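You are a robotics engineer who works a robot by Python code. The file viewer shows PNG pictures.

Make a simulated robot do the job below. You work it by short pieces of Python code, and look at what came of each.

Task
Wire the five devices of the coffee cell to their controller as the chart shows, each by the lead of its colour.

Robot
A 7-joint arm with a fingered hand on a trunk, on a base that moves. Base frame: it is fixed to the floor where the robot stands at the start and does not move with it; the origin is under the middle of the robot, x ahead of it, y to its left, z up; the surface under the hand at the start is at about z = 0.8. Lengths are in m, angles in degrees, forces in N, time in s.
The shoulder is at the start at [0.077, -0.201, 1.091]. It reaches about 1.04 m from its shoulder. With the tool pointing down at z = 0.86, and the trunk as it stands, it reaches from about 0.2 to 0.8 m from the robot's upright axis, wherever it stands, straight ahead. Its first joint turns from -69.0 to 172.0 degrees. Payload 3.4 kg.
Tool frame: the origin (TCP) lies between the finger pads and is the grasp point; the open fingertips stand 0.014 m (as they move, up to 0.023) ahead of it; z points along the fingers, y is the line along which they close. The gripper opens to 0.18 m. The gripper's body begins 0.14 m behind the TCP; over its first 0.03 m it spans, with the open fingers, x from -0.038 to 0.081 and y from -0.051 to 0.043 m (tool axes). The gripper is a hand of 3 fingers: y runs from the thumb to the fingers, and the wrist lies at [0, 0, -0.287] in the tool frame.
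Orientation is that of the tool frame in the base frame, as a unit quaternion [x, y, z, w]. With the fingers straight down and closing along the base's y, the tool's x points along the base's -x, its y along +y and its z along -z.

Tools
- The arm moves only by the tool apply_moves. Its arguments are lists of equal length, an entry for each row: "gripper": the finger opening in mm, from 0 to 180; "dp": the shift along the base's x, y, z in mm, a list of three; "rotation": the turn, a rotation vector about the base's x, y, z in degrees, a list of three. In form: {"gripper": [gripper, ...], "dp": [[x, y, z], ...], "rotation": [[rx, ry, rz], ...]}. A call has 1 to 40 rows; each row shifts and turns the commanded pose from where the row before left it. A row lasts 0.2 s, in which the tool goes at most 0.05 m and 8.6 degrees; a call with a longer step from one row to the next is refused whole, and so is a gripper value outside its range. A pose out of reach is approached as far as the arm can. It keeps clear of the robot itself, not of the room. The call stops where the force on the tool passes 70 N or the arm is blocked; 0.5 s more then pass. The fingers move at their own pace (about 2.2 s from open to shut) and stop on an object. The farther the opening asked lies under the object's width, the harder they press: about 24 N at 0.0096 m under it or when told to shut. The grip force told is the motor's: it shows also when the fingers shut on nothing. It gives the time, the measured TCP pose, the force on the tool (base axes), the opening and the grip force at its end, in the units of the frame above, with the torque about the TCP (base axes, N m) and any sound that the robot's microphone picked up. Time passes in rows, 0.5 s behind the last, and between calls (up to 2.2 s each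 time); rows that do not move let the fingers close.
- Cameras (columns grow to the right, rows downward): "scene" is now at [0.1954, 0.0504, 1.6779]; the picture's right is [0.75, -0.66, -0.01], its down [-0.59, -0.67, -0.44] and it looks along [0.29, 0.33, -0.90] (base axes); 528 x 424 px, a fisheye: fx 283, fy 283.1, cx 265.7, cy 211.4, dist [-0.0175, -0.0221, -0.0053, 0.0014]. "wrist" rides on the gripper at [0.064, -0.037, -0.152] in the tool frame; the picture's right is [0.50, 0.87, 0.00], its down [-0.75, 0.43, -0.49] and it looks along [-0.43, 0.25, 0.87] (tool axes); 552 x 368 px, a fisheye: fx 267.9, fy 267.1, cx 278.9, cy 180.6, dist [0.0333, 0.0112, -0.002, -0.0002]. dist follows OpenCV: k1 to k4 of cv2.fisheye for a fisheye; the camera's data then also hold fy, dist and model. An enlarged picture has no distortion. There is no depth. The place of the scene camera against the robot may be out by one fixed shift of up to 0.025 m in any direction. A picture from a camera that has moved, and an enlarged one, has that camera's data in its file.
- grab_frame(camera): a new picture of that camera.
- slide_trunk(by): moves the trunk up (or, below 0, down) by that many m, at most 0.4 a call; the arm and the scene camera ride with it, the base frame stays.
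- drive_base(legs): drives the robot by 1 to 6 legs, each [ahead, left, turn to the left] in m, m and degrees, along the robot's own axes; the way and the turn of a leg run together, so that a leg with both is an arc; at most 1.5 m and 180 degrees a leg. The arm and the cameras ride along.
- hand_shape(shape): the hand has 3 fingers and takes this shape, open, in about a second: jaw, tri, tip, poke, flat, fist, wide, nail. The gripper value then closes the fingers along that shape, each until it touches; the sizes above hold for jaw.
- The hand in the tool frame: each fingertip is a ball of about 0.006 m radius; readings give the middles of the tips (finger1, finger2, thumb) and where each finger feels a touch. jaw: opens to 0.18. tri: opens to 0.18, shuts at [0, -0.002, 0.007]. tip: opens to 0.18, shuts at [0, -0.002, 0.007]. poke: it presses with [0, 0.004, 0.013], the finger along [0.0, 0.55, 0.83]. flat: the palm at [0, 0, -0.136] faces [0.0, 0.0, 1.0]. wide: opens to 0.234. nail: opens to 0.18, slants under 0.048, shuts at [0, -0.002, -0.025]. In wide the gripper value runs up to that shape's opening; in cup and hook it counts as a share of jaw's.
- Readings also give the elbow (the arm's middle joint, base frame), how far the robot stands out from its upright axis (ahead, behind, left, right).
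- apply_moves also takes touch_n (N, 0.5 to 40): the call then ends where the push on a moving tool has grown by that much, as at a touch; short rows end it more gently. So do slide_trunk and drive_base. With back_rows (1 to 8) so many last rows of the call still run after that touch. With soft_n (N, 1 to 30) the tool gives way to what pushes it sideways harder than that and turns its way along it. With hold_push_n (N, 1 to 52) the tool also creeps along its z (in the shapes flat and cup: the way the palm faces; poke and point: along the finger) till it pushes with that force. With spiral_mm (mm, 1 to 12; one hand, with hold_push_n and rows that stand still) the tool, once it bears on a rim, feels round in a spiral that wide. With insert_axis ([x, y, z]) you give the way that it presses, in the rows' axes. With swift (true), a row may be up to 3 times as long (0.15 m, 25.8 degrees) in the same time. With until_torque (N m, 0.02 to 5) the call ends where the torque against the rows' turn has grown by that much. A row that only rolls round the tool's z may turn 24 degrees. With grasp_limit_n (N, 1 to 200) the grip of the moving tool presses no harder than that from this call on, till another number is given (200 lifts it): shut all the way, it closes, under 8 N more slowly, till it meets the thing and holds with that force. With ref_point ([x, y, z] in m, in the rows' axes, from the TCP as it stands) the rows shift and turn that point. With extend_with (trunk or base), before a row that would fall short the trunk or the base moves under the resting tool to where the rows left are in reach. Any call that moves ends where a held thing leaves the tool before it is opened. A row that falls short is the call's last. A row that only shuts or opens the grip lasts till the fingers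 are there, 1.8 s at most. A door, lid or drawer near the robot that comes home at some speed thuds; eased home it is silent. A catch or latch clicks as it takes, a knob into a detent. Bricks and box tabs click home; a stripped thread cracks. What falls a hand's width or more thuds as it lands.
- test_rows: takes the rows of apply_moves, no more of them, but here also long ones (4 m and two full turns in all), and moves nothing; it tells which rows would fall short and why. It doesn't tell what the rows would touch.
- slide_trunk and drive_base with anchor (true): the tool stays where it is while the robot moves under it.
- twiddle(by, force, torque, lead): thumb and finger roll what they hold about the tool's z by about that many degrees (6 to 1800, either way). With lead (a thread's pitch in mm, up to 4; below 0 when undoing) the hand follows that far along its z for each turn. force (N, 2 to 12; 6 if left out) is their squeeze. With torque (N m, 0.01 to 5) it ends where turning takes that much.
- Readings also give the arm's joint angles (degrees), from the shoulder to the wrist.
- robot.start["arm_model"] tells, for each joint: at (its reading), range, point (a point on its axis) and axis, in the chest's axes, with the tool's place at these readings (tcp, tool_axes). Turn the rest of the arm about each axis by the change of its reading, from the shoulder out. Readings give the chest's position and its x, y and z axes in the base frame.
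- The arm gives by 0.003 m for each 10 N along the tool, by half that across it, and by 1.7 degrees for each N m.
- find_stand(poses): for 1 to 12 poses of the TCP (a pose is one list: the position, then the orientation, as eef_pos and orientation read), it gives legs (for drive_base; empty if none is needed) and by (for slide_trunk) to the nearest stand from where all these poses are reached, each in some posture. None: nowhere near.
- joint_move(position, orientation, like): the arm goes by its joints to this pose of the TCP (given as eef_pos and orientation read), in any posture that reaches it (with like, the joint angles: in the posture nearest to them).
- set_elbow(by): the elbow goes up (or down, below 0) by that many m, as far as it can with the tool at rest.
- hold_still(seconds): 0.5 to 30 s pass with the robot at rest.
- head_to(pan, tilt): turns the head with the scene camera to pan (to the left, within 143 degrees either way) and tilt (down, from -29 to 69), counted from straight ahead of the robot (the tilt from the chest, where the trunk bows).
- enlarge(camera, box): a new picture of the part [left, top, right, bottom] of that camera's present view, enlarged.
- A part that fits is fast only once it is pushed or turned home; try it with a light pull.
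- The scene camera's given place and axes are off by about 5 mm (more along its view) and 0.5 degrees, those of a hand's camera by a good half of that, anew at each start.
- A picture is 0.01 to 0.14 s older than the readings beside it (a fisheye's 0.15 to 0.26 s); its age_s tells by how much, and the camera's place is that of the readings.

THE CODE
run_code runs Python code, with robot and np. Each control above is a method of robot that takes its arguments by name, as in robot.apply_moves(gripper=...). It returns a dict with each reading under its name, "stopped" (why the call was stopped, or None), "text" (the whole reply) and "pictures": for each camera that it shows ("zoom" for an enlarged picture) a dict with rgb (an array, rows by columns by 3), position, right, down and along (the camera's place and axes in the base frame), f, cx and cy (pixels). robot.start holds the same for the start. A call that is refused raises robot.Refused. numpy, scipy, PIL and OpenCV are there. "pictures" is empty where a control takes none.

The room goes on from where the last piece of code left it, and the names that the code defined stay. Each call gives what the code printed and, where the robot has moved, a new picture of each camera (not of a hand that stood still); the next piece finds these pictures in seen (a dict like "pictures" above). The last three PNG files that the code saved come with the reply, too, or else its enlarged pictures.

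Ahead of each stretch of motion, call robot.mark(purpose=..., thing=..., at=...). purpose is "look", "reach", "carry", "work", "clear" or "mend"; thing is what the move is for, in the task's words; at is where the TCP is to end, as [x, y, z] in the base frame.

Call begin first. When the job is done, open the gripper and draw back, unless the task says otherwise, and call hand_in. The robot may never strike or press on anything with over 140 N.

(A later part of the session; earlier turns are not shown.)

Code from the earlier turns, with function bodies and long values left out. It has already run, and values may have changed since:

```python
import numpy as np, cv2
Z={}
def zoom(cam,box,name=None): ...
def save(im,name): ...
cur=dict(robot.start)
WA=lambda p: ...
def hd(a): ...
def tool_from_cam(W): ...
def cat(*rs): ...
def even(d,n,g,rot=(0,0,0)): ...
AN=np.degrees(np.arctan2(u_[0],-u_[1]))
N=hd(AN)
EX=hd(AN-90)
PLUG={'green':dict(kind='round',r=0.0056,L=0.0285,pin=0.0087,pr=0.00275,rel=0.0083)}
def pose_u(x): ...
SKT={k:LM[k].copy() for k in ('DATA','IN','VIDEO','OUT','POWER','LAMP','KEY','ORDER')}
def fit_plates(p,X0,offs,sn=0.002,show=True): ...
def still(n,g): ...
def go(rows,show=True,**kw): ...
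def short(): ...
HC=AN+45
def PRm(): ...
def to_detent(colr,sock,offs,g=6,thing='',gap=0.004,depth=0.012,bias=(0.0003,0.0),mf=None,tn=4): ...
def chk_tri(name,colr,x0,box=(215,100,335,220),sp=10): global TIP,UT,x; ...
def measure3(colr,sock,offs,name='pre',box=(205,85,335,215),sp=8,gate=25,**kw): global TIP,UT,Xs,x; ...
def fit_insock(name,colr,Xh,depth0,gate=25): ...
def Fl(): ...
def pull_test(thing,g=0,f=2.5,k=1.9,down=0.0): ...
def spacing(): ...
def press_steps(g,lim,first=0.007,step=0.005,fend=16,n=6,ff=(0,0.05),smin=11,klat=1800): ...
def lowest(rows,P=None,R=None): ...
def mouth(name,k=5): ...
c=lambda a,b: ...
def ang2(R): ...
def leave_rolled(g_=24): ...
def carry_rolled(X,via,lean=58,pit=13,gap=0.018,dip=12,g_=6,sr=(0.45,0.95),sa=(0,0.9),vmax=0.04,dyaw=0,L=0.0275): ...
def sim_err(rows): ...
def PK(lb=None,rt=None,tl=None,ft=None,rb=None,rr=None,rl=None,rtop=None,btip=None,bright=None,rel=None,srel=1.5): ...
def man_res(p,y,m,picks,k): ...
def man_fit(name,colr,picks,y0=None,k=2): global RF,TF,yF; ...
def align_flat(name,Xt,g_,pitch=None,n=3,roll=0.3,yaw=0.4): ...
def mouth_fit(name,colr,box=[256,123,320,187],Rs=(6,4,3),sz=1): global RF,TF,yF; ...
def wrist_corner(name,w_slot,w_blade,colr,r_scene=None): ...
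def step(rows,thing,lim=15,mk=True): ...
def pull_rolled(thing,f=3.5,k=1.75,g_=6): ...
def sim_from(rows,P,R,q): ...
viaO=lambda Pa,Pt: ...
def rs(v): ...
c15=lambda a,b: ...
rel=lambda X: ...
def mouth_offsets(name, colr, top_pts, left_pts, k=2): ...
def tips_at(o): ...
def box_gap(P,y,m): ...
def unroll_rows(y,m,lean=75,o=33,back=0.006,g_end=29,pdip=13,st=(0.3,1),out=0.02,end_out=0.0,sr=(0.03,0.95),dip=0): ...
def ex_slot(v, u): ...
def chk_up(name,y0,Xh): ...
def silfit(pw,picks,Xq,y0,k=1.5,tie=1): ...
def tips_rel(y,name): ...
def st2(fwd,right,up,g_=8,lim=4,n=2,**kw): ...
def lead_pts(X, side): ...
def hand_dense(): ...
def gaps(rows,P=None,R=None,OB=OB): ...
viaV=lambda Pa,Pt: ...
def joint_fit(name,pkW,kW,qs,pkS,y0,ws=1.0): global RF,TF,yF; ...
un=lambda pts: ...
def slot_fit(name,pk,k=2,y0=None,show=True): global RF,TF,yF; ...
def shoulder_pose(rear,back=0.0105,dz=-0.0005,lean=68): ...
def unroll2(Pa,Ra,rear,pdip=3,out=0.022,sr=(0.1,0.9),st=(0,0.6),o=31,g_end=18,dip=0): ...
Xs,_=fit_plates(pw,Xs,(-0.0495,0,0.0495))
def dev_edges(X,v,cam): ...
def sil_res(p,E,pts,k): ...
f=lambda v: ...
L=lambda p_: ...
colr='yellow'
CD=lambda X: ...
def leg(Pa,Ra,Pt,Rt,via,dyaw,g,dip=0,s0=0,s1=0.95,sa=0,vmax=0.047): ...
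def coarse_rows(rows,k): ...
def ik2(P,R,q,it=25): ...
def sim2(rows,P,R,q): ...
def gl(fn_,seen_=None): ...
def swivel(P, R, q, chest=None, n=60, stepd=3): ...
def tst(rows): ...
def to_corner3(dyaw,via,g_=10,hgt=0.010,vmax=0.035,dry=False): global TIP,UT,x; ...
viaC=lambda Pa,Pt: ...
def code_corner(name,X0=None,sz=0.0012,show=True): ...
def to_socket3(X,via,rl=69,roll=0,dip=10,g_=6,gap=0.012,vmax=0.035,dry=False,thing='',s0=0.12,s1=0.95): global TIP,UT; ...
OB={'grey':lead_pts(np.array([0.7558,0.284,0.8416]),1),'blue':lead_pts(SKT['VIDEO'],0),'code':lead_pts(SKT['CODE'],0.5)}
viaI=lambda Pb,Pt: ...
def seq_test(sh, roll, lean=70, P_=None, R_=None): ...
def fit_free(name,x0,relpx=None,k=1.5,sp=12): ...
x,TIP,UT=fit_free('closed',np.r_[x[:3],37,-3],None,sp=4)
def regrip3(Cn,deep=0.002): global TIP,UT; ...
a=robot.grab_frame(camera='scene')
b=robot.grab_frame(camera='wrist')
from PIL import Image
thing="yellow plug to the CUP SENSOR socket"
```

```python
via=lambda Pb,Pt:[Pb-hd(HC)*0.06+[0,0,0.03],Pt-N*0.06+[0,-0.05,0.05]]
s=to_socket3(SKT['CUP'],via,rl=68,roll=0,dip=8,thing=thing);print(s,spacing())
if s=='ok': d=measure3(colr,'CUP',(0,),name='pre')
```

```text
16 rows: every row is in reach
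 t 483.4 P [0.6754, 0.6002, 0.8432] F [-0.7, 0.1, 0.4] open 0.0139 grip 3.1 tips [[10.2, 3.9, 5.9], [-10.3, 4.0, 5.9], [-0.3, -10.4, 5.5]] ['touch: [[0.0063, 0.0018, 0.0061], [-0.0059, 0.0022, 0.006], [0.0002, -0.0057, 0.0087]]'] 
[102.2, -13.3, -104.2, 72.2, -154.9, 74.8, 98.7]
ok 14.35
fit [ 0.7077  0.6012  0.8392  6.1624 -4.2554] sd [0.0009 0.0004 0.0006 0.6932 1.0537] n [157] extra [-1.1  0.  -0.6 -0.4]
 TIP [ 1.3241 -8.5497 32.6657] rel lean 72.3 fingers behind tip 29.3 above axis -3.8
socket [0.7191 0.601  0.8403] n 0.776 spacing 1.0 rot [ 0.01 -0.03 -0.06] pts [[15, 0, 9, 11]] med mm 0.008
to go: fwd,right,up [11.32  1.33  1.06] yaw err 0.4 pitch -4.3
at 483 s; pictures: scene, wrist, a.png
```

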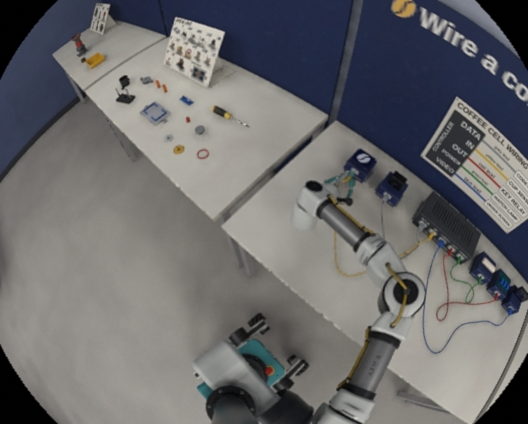

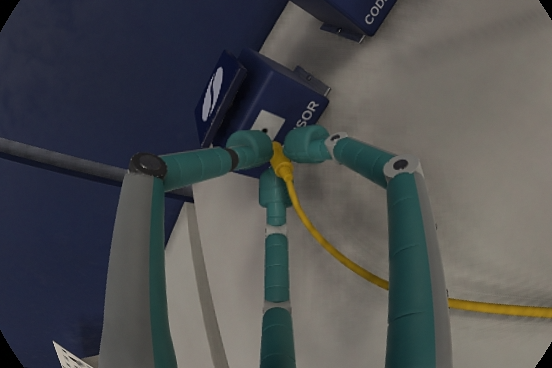

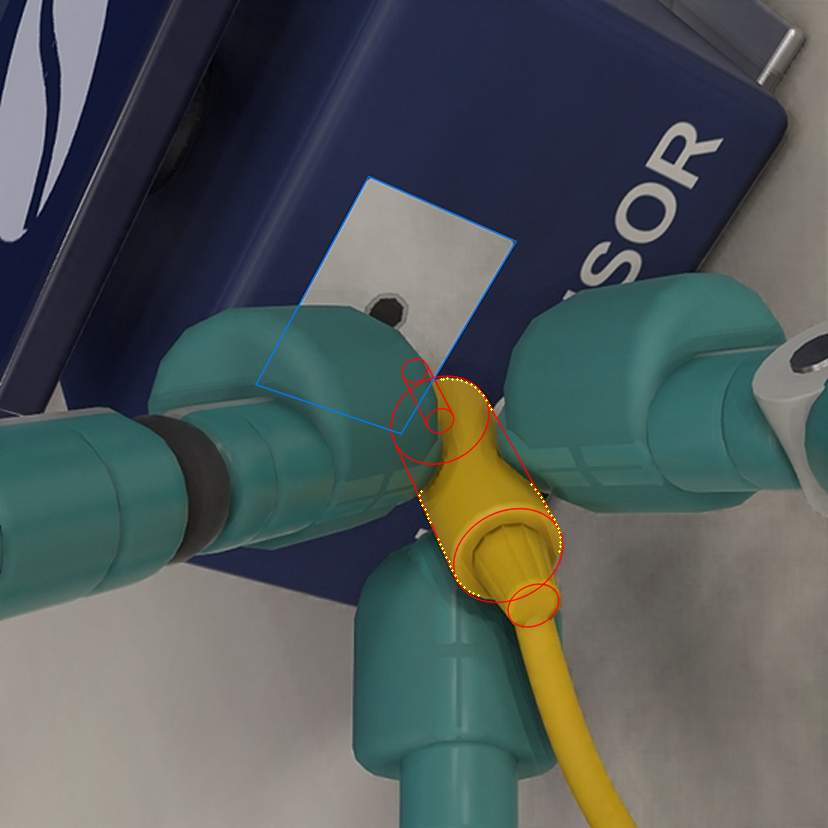

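```python
ok=to_detent(colr,'CUP',(0,),thing=thing,depth=0.012,bias=(0,-0.0003),tn=3);print(ok,spacing(),np.round(Fl(),1))
```

```text
t 484.3 P [0.6811, 0.6007, 0.8429] F [0.5, 0.3, -0.5] open 0.0139 grip 2.7 tips [[10.2, 3.9, 5.9], [-10.3, 4.0, 5.9], [-0.3, -10.4, 5.5]] ['touch: [[0.0053, 0.0019, 0.0058], [-0.0059, 0.0026, 0.0061], [-0.0003, -0.006, 0.0083]]'] 
fit [ 0.7134  0.6021  0.8405  5.7954 -0.7425] sd [0.001  0.0004 0.0006 0.6945 1.043 ] n [158] extra [-1.2  0.  -0.7 -0.4]
 TIP [ 1.2932 -8.2854 32.5749] rel lean 72.9 fingers behind tip 29.1 above axis -3.9
socket [0.7181 0.6027 0.8407] n 0.7751 spacing 1.0 rot [0.05 0.   0.01] pts [[15, 0, 6, 8]] med mm 0.006
to go: fwd,right,up [ 4.73 -0.15  0.15] yaw err 0.0 pitch -0.7
correct right,up [-0.02  0.63] gap 4.4
 t 486.6 P [0.6965, 0.6007, 0.8429] F [-0.6, 0.0, 1.2] open 0.0127 grip 4.0 tips [[9.7, 3.7, 6.8], [-10.3, 4.0, 5.9], [-0.8, -9.8, 5.8]] ['touch: [[0.0059, 0.0019, 0.0059], [-0.0062, 0.0017, 0.0061], [0.0001, -0.0057, 0.0068]]'] stopped in row 7: the force on the tool changed by as much as was asked; the commanded pose now lies on the row's line, as far along as the tool got
travel 15.2 depth by travel 10.9
fit [0.7211 0.6024 0.8413 5.5125 1.1224] sd [0.0009 0.0005 0.0005 0.734  1.1826] n [191] extra [-1.6  0.  -0.5 -0.9]
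 TIP [ 1.8494 -6.7048 25.2631] rel lean 71.1 fingers behind tip 21.3 above axis -3.9
socket [0.7191 0.6025 0.8405] n 0.7761 spacing 1.0 rot [-0.04 -0.02  0.  ] pts [[10, 0, 3, 0]] med mm 0.006
to go: fwd,right,up [-1.93 -0.3  -0.86] yaw err -0.3 pitch 1.1
True 13.649999999999999 [-0.6 -0.1  1.2]
at 487 s; pictures: scene, wrist, a.png
```

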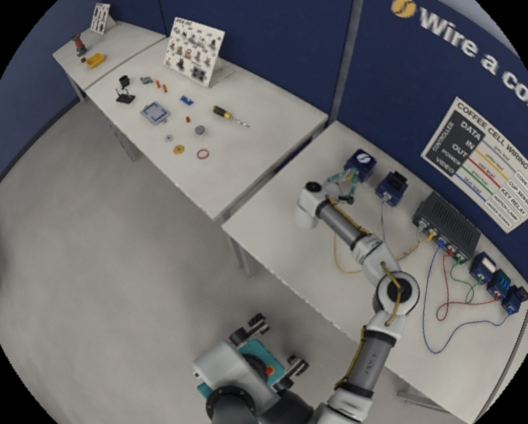

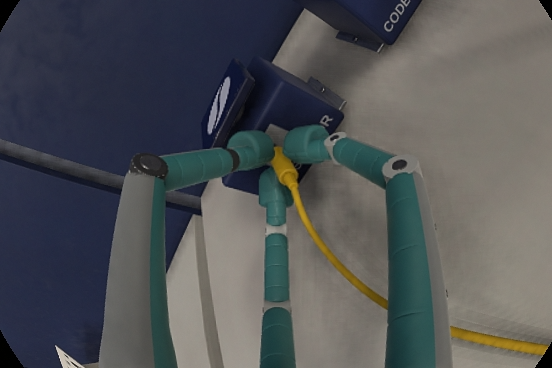

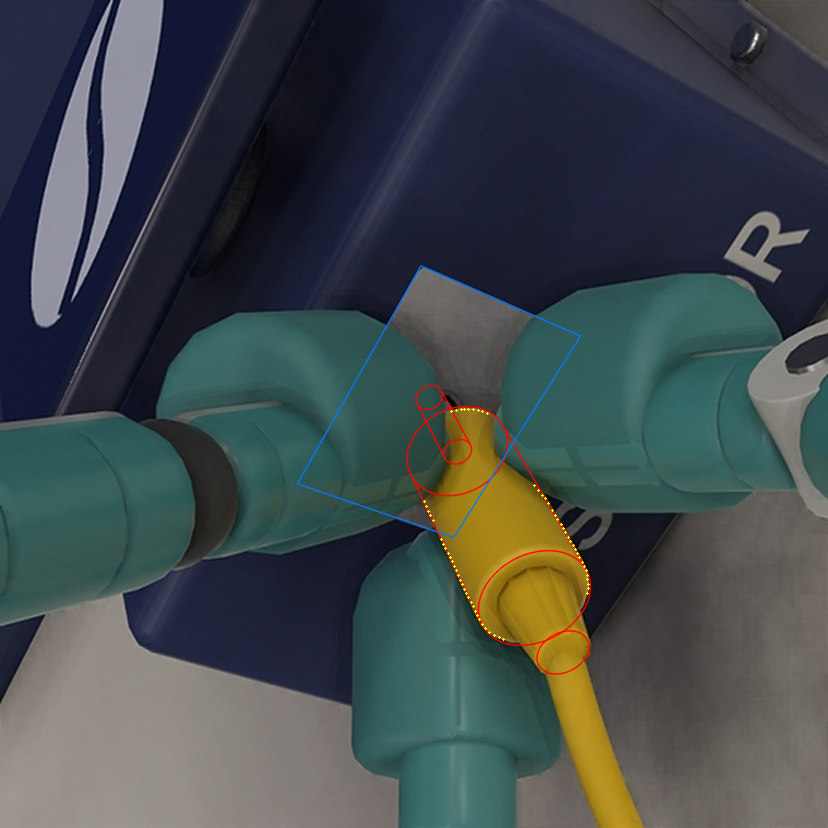

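```python
p=zoom('wrist',[250,125,310,185]);im=np.clip((p['rgb']/255.)**0.6*255,0,255).astype(np.uint8);save(im,'a.png')
print(PLUG['yellow'])
xx,im=fit_insock('in1',colr,Xs,0.003);save(im,'b.png')
p=zoom('scene',[320,145,390,215]);save(p['rgb'],'c.png')
```

```text
{'kind': 'round', 'r': 0.0058, 'L': 0.0274, 'pin': 0.012, 'pr': 0.0016, 'rel': 0.0085}
fit [ 0.721   0.6025  0.8409  6.0588 -0.03  ] sd [0.0008 0.0003 0.0003 0.809  1.2031] n [190] extra [ 0.4  1.   0.1 -0.  -0.3]
 depth mm 1.9 yaw 0.3 pitch -0.0
at 487 s; pictures: a.png, b.png, c.png
```

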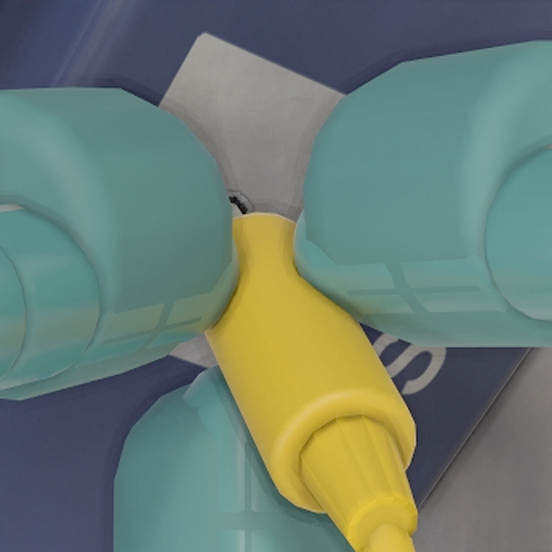

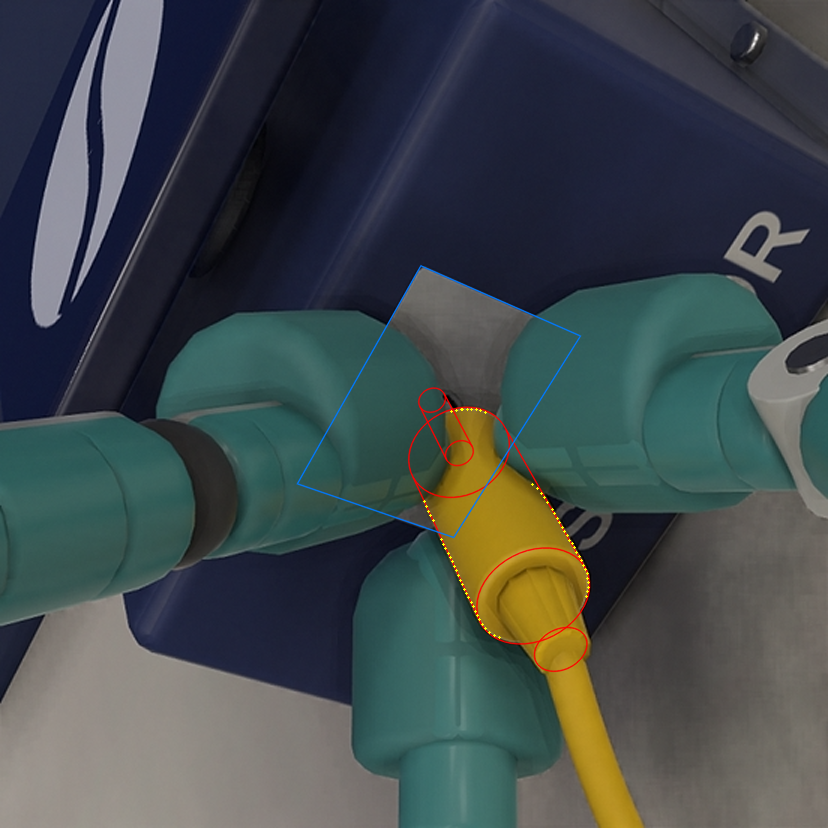

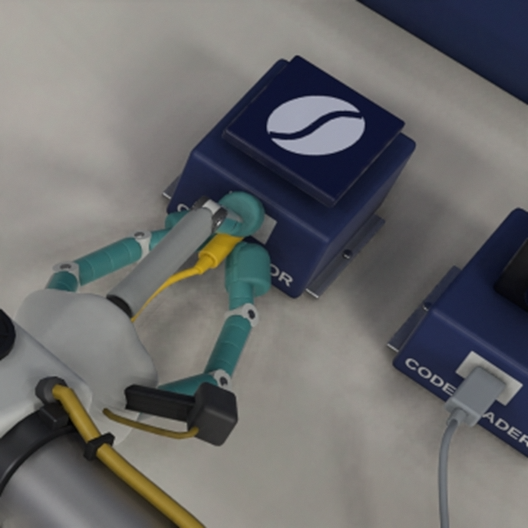

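```python
robot.mark(purpose="work",thing=thing,at=list(PRm()[0]+N*0.009))
print(press_steps(4,11,first=0.005,step=0.004,fend=13,n=1,smin=10.8,ff=(0,0.02)),spacing(),cur.get('touch'))
def insock(name,dep):
    global xx
    Z[name]=zoom('wrist',(205,85,335,215));p=WA(Z[name]);X_,_=fit_plates(p,Xs,(0,))
    xx,im=fit_insock(name,colr,X_,dep);save(im,'a.png')
    Pc,Rc=tool_from_cam(Z[name]);ft=Pc+Rc.apply(np.array(cur['fingertips']));u,_=pose_u(xx)
    print('tips behind plug tip',np.round((xx[:3]-ft)@u*1000,1),'from face',np.round((X_-ft)@N*1000,1),'right',np.round((ft-X_)@EX*1000,1),'up',np.round((ft-X_)[:,2]*1000,1))
    p=zoom('wrist',[250,125,310,185]);save(np.clip((p['rgb']/255.)**0.6*255,0,255).astype(np.uint8),'b.png')
    return X_
X_=insock('in2',0.005)
```

```text
step [ 5.  -0.   0.4] F [-3.4 -0.2  0. ] travel 2.9 grip 10.8 tips [[9.5, 3.4, 6.4], [-8.9, 3.4, 5.8], [-1.0, -7.8, 5.1]] [] 
none 11.2 [[0.006, 0.0026, 0.0062], [-0.0061, 0.0026, 0.0065], [0.0001, -0.0048, 0.0061]]
socket [0.7191 0.6021 0.8392] n 0.7761 spacing 1.0 rot [-0.01 -0.    0.  ] pts [[7, 0, 2, 0]] med mm 0.001
fit [ 0.7232  0.6023  0.8396  6.8941 -0.8594] sd [0.0009 0.0003 0.0004 0.8774 1.2991] n [166] extra [ 0.5  1.1  0.3 -0.1 -0.2]
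 depth mm 4.0 yaw 1.1 pitch -0.9
tips behind plug tip [20.5 20.6 18.2] from face [16.4 16.8 14.1] right [  8.2 -10.2  -2.2] up [-1.8 -1.6  9.3]
at 487 s; pictures: scene, wrist, a.png, b.png
```

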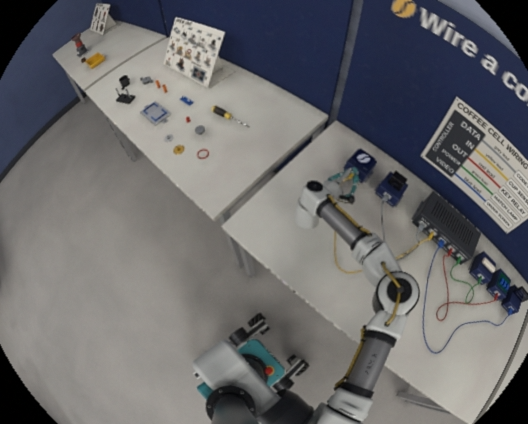

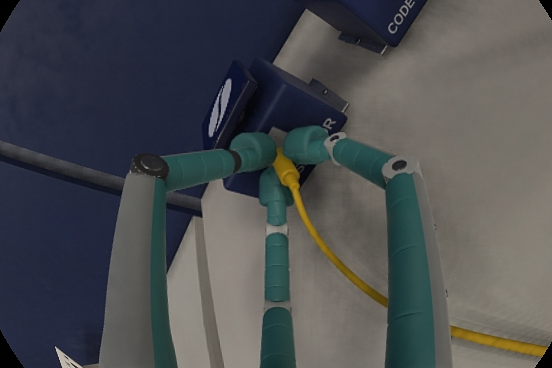

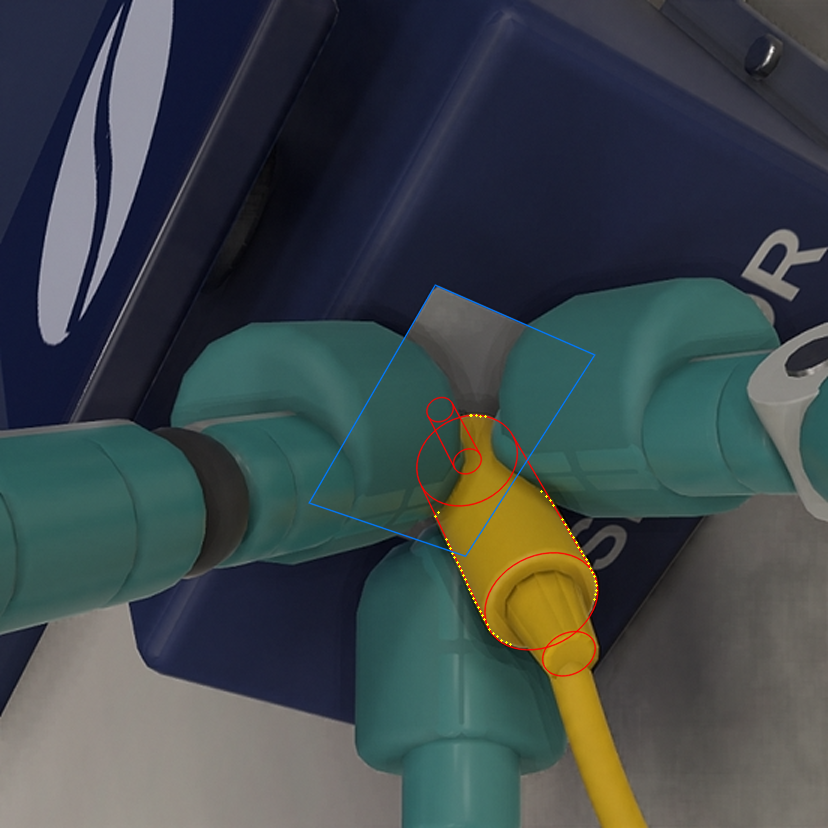

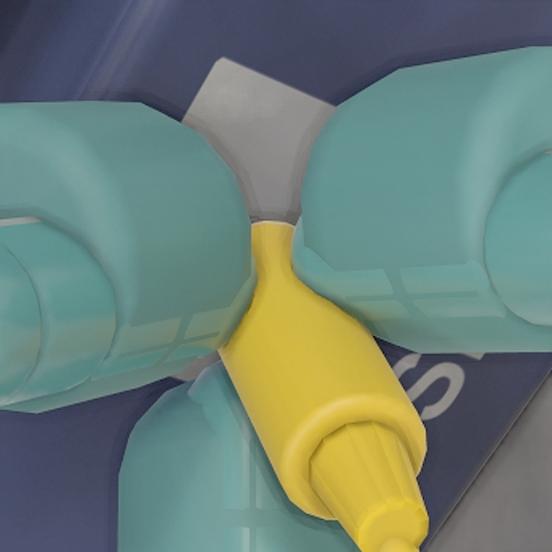

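```python
print(press_steps(4,12,first=0.004,step=0.004,fend=12.5,n=1,smin=9.3,ff=(0,0.02)),spacing(),cur.get('touch'))
X_=insock('in3',0.005)
```

```text
step [ 4.  -0.1  0.1] F [-6.6 -0.2  1. ] travel 3.1 grip 11.9 tips [[8.6, 4.3, 5.6], [-8.4, 4.9, 5.9], [-1.0, -7.8, 5.1]] [] 
none 12.4 [[0.0062, 0.0038, 0.0055], [-0.0057, 0.0036, 0.0067], [-0.0005, -0.0038, 0.0053]]
socket [0.7191 0.6027 0.84  ] n 0.7761 spacing 1.0 rot [-0.02 -0.01 -0.  ] pts [[7, 0, 2, 0]] med mm 0.004
fit [ 0.7254  0.6033  0.8402  5.8399 -0.5272] sd [0.0007 0.0003 0.0004 0.8147 1.1982] n [168] extra [ 0.2  0.8  0.  -0.1  0.3]
 depth mm 6.3 yaw 0.1 pitch -0.5
tips behind plug tip [19.5 19.2 16.3] from face [13.2 12.9  9.9] right [  6.3 -10.7  -3.3] up [-3.3 -4.   8.4]
at 488 s; pictures: scene, wrist, a.png, b.png
```

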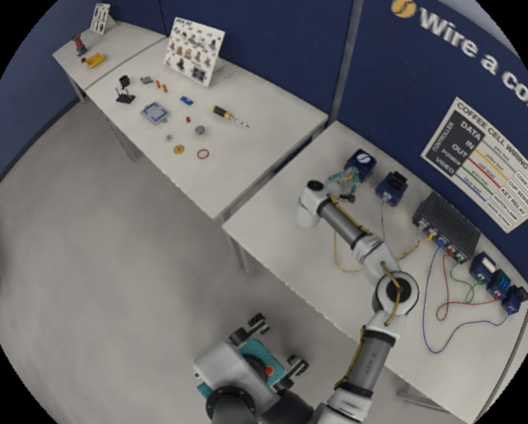

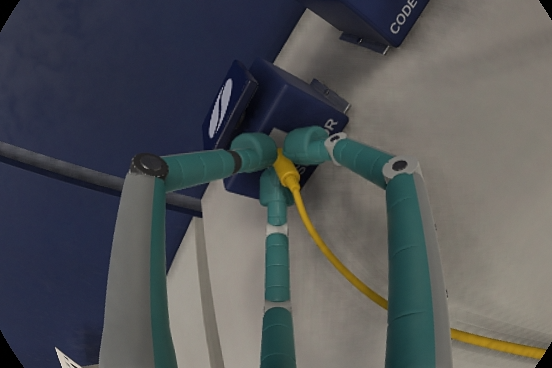

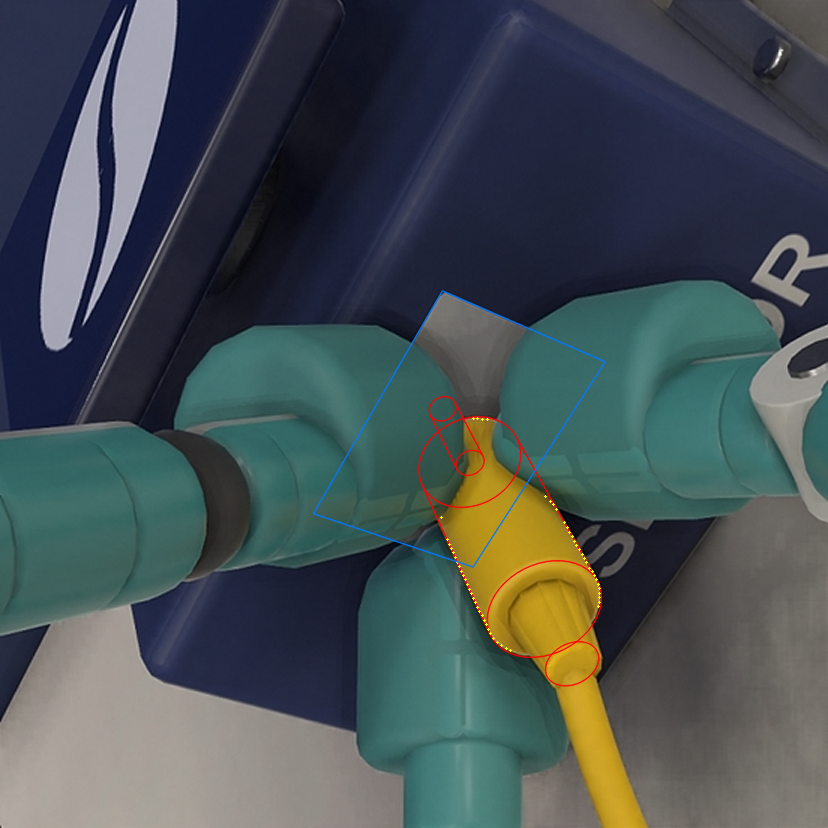

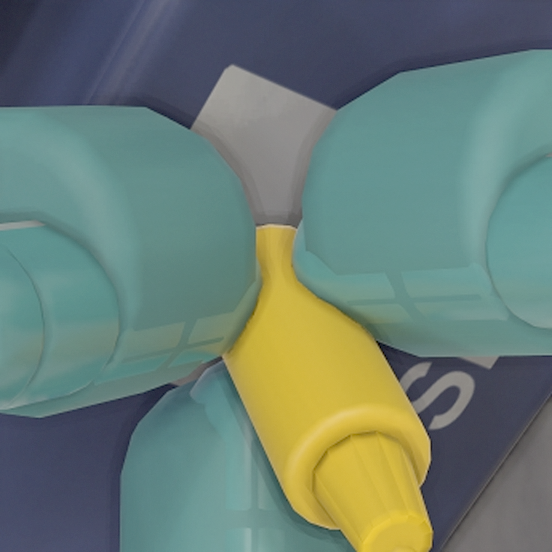

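```python
Pa,_=PRm()
robot.mark(purpose="mend",thing="yellow plug at the CUP SENSOR: take it further back after it slid in the fingers",at=list(Pa-N*0.0135))
rows=cat(even(-N*0.003+EX*0.0003,1,4),even(-N*0.0005,1,15),even(-N*0.001+EX*0.0005,1,20),even(-N*0.0105+EX*0.0005,2,20))
go(rows,False);short()
X_=insock('in4',0.006)
```

```text
t 489.6 P [0.6904, 0.5992, 0.8444] F [0.3, -0.5, -1.0] open 0.0178 grip 0.0 tips [[12.5, 4.7, 6.0], [-11.9, 6.9, 7.3], [0.3, -10.0, 5.2]] [] 
socket [0.7192 0.6015 0.8405] n 0.7761 spacing 1.0 rot [-0.04 -0.02 -0.  ] pts [[13, 0, 4, 0]] med mm 0.003
fit [0.7258 0.6021 0.8406 6.9559 0.2836] sd [0.0008 0.0003 0.0004 0.7884 1.1663] n [171] extra [0.7 0.3 0.3 0.  0.1]
 depth mm 6.6 yaw 1.2 pitch 0.3
tips behind plug tip [31.4 30.  27.2] from face [24.5 23.7 20.7] right [ 11.9 -12.5  -0.2] up [-3.3 -5.8 10.9]
at 490 s; pictures: scene, wrist, a.png, b.png
```

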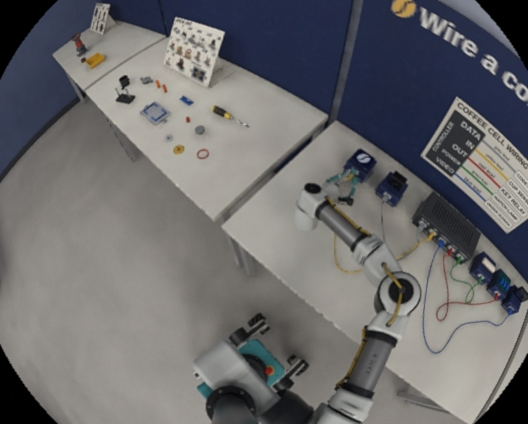

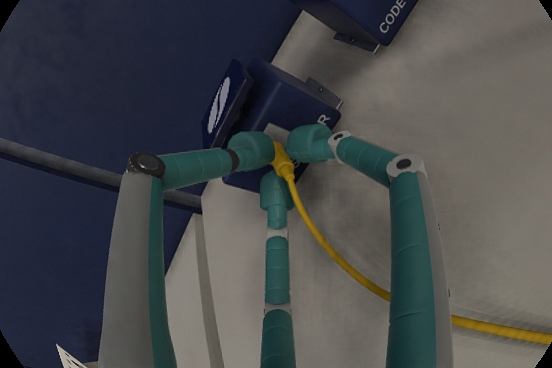

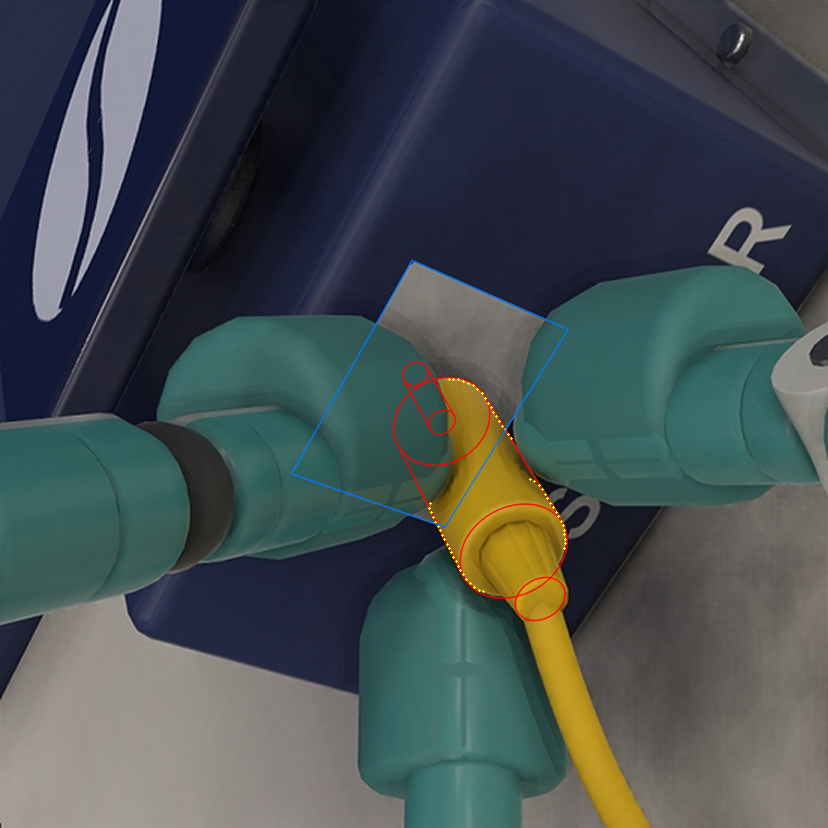

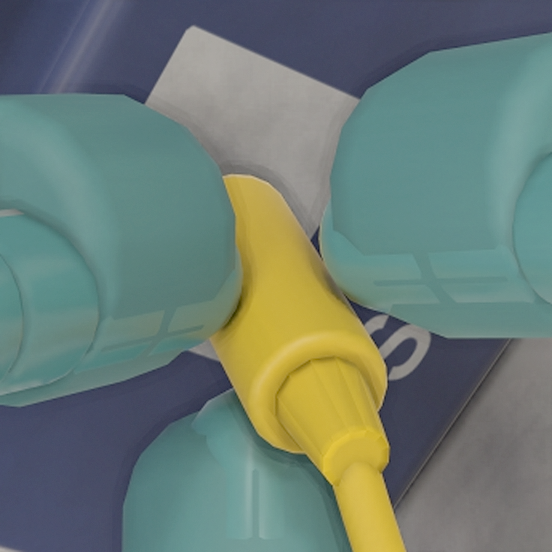

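```python
Pa,_=PRm()
robot.mark(purpose="work",thing=thing,at=list(Pa+N*0.008))
go(cat(even([0,0,-0.0004],1,4),still(1,4)),False,grasp_limit_n=12);short();print(spacing(),np.round(Fl(),1))
res_=press_steps(4,12,first=0.005,step=0.004,fend=12.5,n=2,smin=9.3,ff=(0,0.02));print(res_,spacing(),cur.get('touch'))
X_=insock('in5',0.010)
```

```text
t 490.6 P [0.6904, 0.5991, 0.8442] F [1.1, -0.1, 0.8] open 0.0105 grip 8.5 tips [[8.6, 4.2, 6.7], [-9.8, 6.1, 7.4], [0.0, -9.1, 6.3]] ['touch: [[0.0052, 0.0029, 0.0063], [-0.0056, 0.0027, 0.0063], [-0.0002, -0.0053, 0.0071]]'] 
14.25 [1.1 0.2 0.8]
step [5.  0.1 0.3] F [-5.3  0.1  0.6] travel 2.2 grip 12.1 tips [[9.0, 3.7, 5.9], [-9.8, 6.1, 7.4], [-0.5, -7.4, 6.0]] [] 
step [4.  0.1 0.4] F [-9.7  0.8  0.8] travel 3.2 grip 12.0 tips [[9.7, 4.8, 6.3], [-9.8, 6.1, 7.4], [-0.1, -6.8, 5.2]] [] 
none 12.25 [[0.0057, 0.0036, 0.0057], [-0.0056, 0.0039, 0.0061], [-0.0006, -0.0032, 0.007]]
socket [0.7191 0.6023 0.8403] n 0.7761 spacing 1.0 rot [-0.04 -0.02 -0.  ] pts [[12, 0, 4, 0]] med mm 0.007
fit [0.7264 0.6028 0.8406 4.5093 0.612 ] sd [0.0009 0.0003 0.0004 0.8666 1.3726] n [109] extra [ 0.2  0.6 -0.3  0.1 -0.7]
 depth mm 7.3 yaw -1.3 pitch 0.6
tips behind plug tip [28.9 28.5 26.4] from face [21.8 21.  19.2] right [  8.3 -11.2  -1.5] up [-3.1 -4.6  8.3]
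at 493 s; pictures: scene, wrist, a.png, b.png
```

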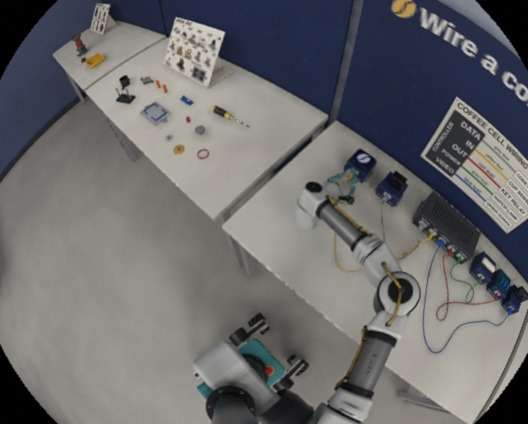

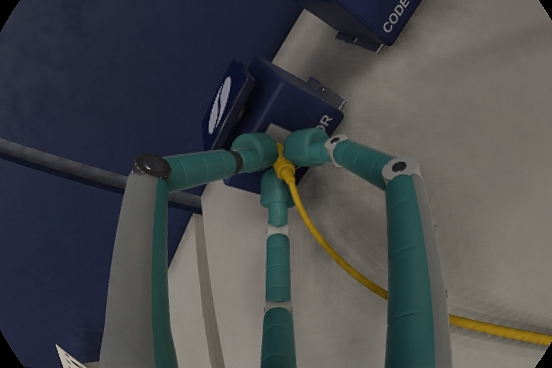

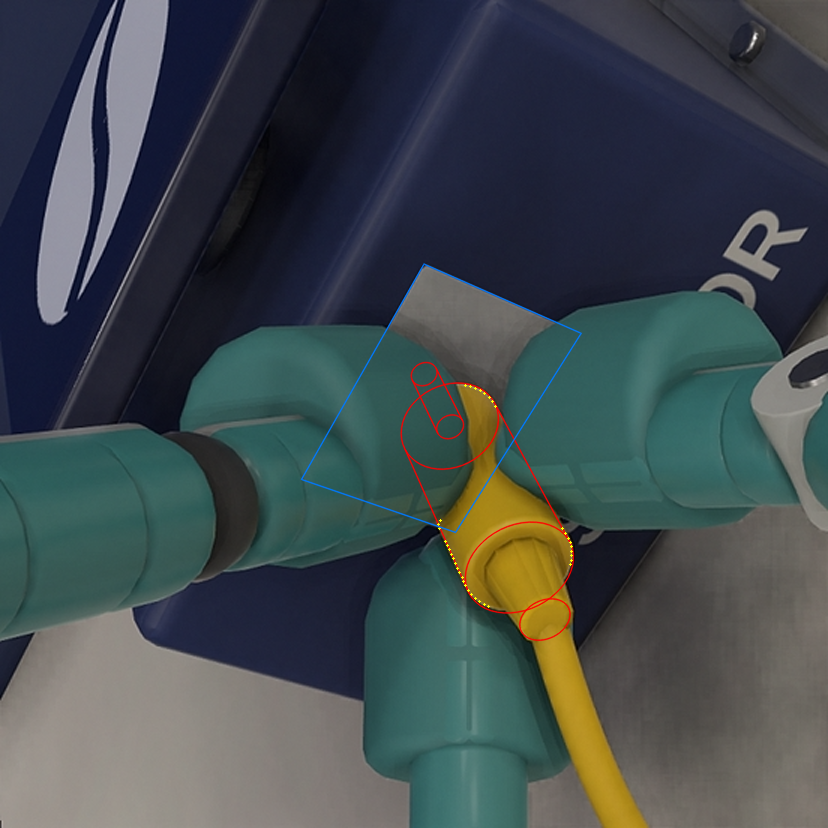

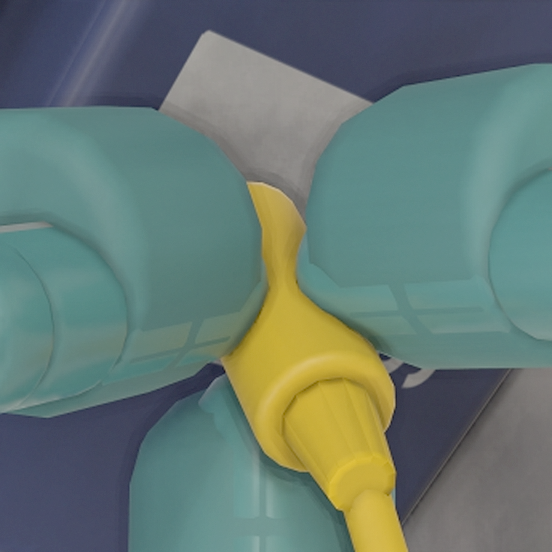

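```python
for i_ in range(3):
    res_=press_steps(4,13,first=0.003,step=0.003,fend=12.5,n=1,smin=9.3,ff=(0,0.02));print(res_,spacing())
    if res_!='none' or -Fl()[0]>15: break
X_=insock('in6',0.011)
```

```text
step [3.  0.2 0.3] F [-9.8  0.1  0.6] travel 3.5 grip 12.6 tips [[9.7, 4.8, 6.3], [-8.7, 4.8, 6.4], [-0.1, -6.8, 5.2]] ['heard: snap'] 
snap 11.6
socket [0.7193 0.6013 0.8412] n 0.7762 spacing 1.0 rot [-0.03 -0.01 -0.  ] pts [[10, 0, 3, 0]] med mm 0.004
fit [0.7296 0.6024 0.8413 6.1658 0.3215] sd [0.0008 0.0003 0.0004 0.8083 1.3423] n [105] extra [ 0.2  0.1  0.1  0.  -0.1]
 depth mm 10.4 yaw 0.4 pitch 0.3
tips behind plug tip [28.1 27.7 25.3] from face [17.6 17.4 15. ] right [  8.3 -10.1  -1.5] up [-3.6 -3.6  7.8]
at 493 s; pictures: scene, wrist, a.png, b.png
```

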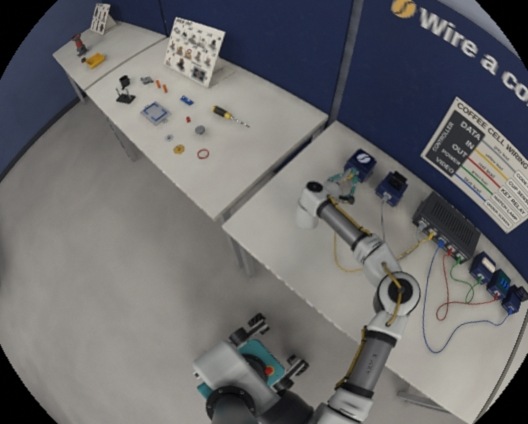

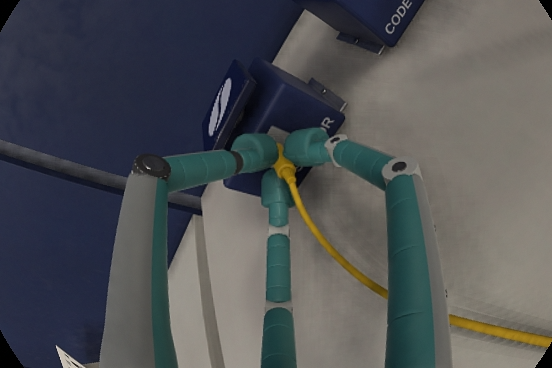

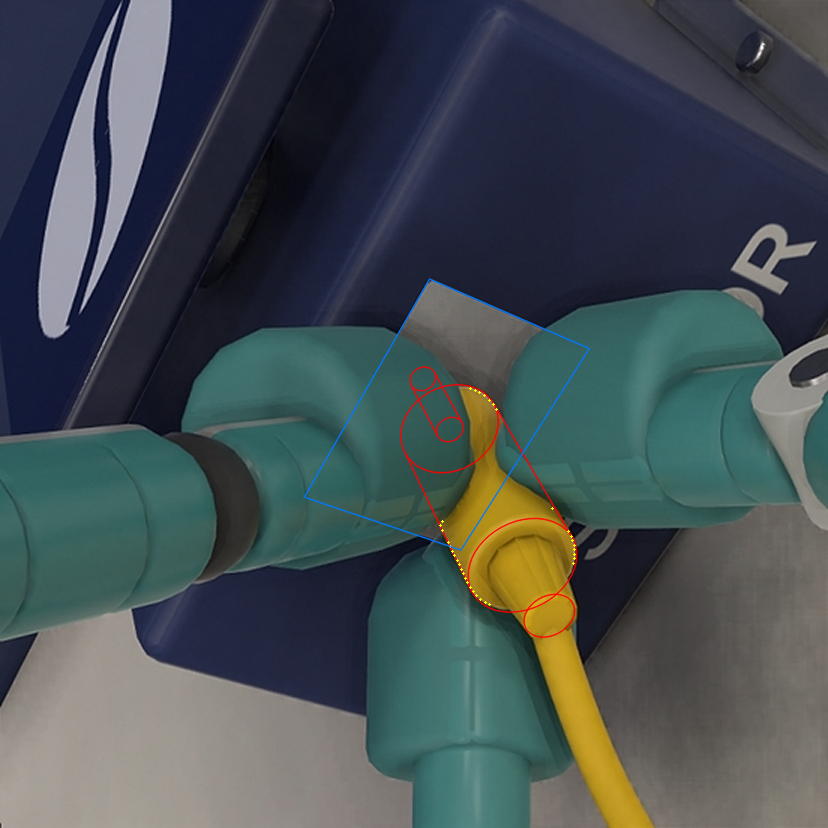

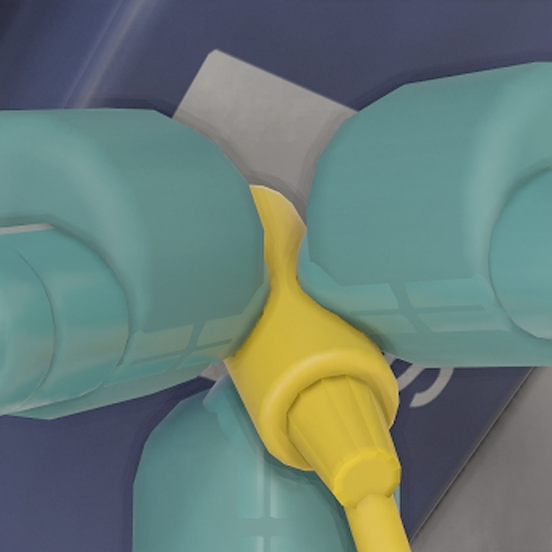

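```python
res_=press_steps(4,13,first=0.003,step=0.003,fend=12.5,n=1,smin=9.3,ff=(0,0.02));print(res_,spacing())
X_=insock('in7',0.012)
```

```text
step [3.  0.  0.2] F [-11.2   0.9   1.5] travel 1.5 grip 12.8 tips [[9.7, 4.8, 6.3], [-8.7, 4.8, 6.4], [-0.1, -6.8, 5.2]] [] 
none 11.6
socket [0.7191 0.6029 0.8405] n 0.7761 spacing 1.0 rot [-0.01 -0.01  0.  ] pts [[9, 0, 2, 0]] med mm 0.002
fit [0.731  0.6039 0.8408 5.253  0.8008] sd [0.0008 0.0003 0.0005 0.7969 1.3681] n [110] extra [ 0.2  0.4 -0.1  0.1 -0. ]
 depth mm 12.0 yaw -0.5 pitch 0.8
tips behind plug tip [28.4 28.3 25.7] from face [16.4 16.2 13.8] right [  8.2 -10.2  -1.5] up [-3.3 -3.3  8.1]
at 494 s; pictures: scene, wrist, a.png, b.png
```

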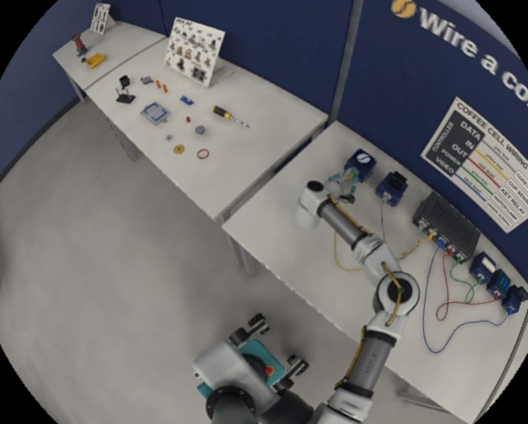

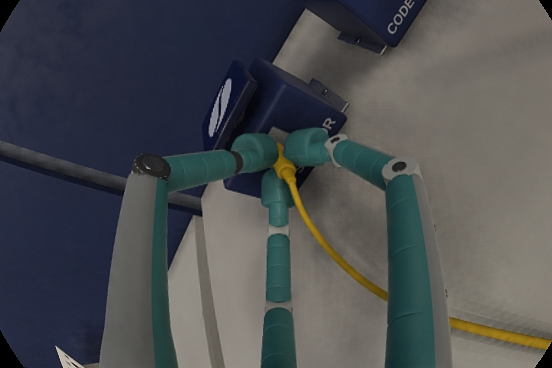

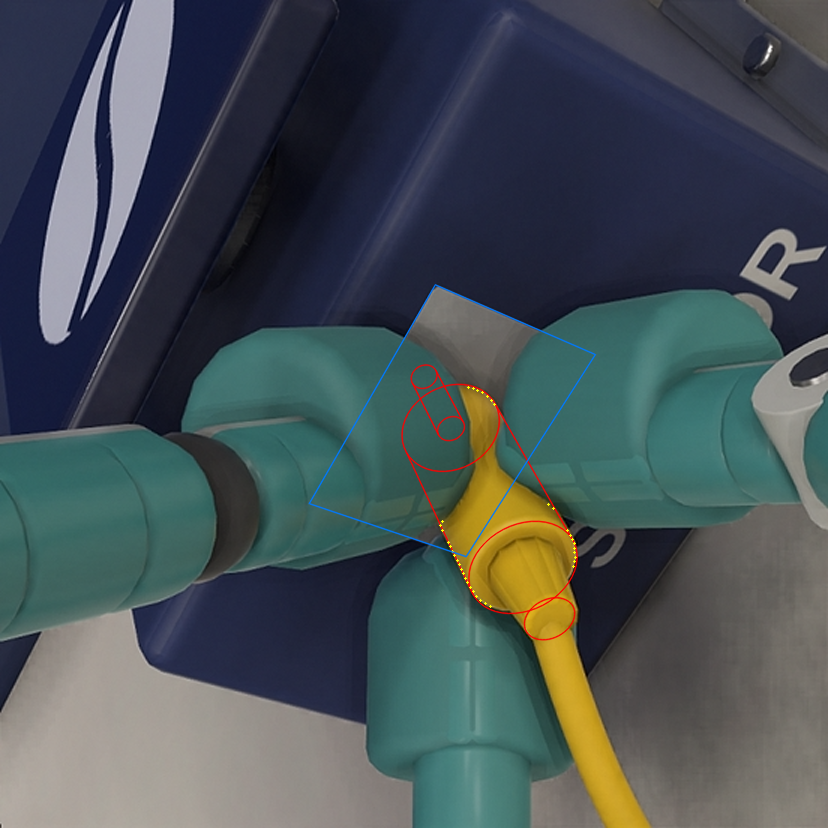

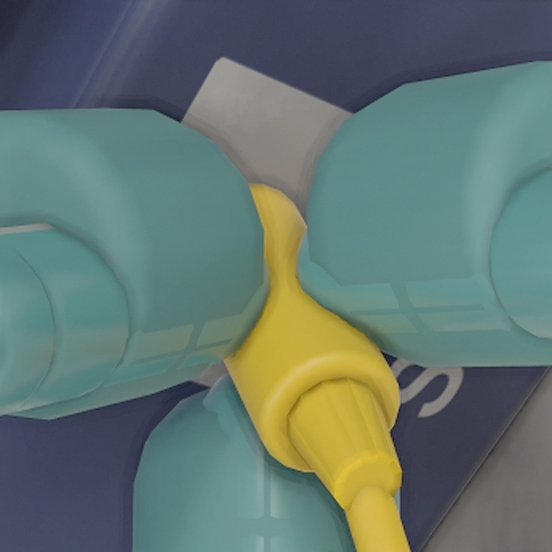

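```python
res_=press_steps(4,13,first=0.002,step=0.003,fend=12.5,n=1,smin=9.3,ff=(0,0.02));print(res_,spacing())
X_=insock('in8',0.012)
dep_=(xx[:3]-X_)@N
if 0.011<dep_<0.0135 and -Fl()[0]>13:
    pull_test("the yellow plug in the CUP SENSOR socket",4,f=3.5)
    X_=insock('in9',0.012)
```

```text
step [2.  0.2 0.5] F [-14.3   0.6   0.6] travel 0.9 grip 13.1 tips [[9.7, 4.8, 6.3], [-8.2, 6.2, 5.5], [-0.1, -6.8, 5.2]] [] 
none 12.299999999999999
socket [0.7192 0.602  0.8407] n 0.7761 spacing 1.0 rot [-0.03 -0.01 -0.  ] pts [[9, 0, 2, 0]] med mm 0.007
fit [0.7312 0.6031 0.841  5.5012 0.5427] sd [0.0008 0.0003 0.0005 0.786  1.4298] n [117] extra [ 0.1  0.3 -0.1  0.1  0. ]
 depth mm 12.1 yaw -0.3 pitch 0.5
tips behind plug tip [27.6 28.7 24.9] from face [15.5 16.6 12.9] right [ 8.1 -9.9 -1.7] up [-3.2 -4.2  8.2]
 t 495.8 P [0.6978, 0.601, 0.844] F [-1.5, 1.8, -1.4] open 0.0123 grip 12.7 tips [[9.7, 4.8, 6.3], [-10.0, 4.9, 6.1], [-0.1, -6.8, 5.2]] ['mean force: [-0.72, 1.83, -1.25]', 'touch: [[0.0052, 0.0041, 0.006], [-0.0057, 0.004, 0.0066], [-0.0005, -0.0033, 0.0061]]'] 
pull -0.5 drawn back 9.4 tool moved -2.2
socket [0.7192 0.602  0.8401] n 0.7761 spacing 1.0 rot [-0.02 -0.01 -0.  ] pts [[8, 0, 2, 0]] med mm 0.005
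fit [0.731  0.603  0.8404 5.3257 0.5023] sd [0.0008 0.0003 0.0005 0.8127 1.3568] n [109] extra [ 0.2  0.5 -0.1  0.1 -0. ]
 depth mm 11.9 yaw -0.5 pitch 0.5
tips behind plug tip [29.7 29.9 27.1] from face [17.8 17.9 15.3] right [  8.9 -10.8  -0.9] up [-2.7 -2.7  8.7]
at 496 s; pictures: scene, wrist, a.png, b.png
```

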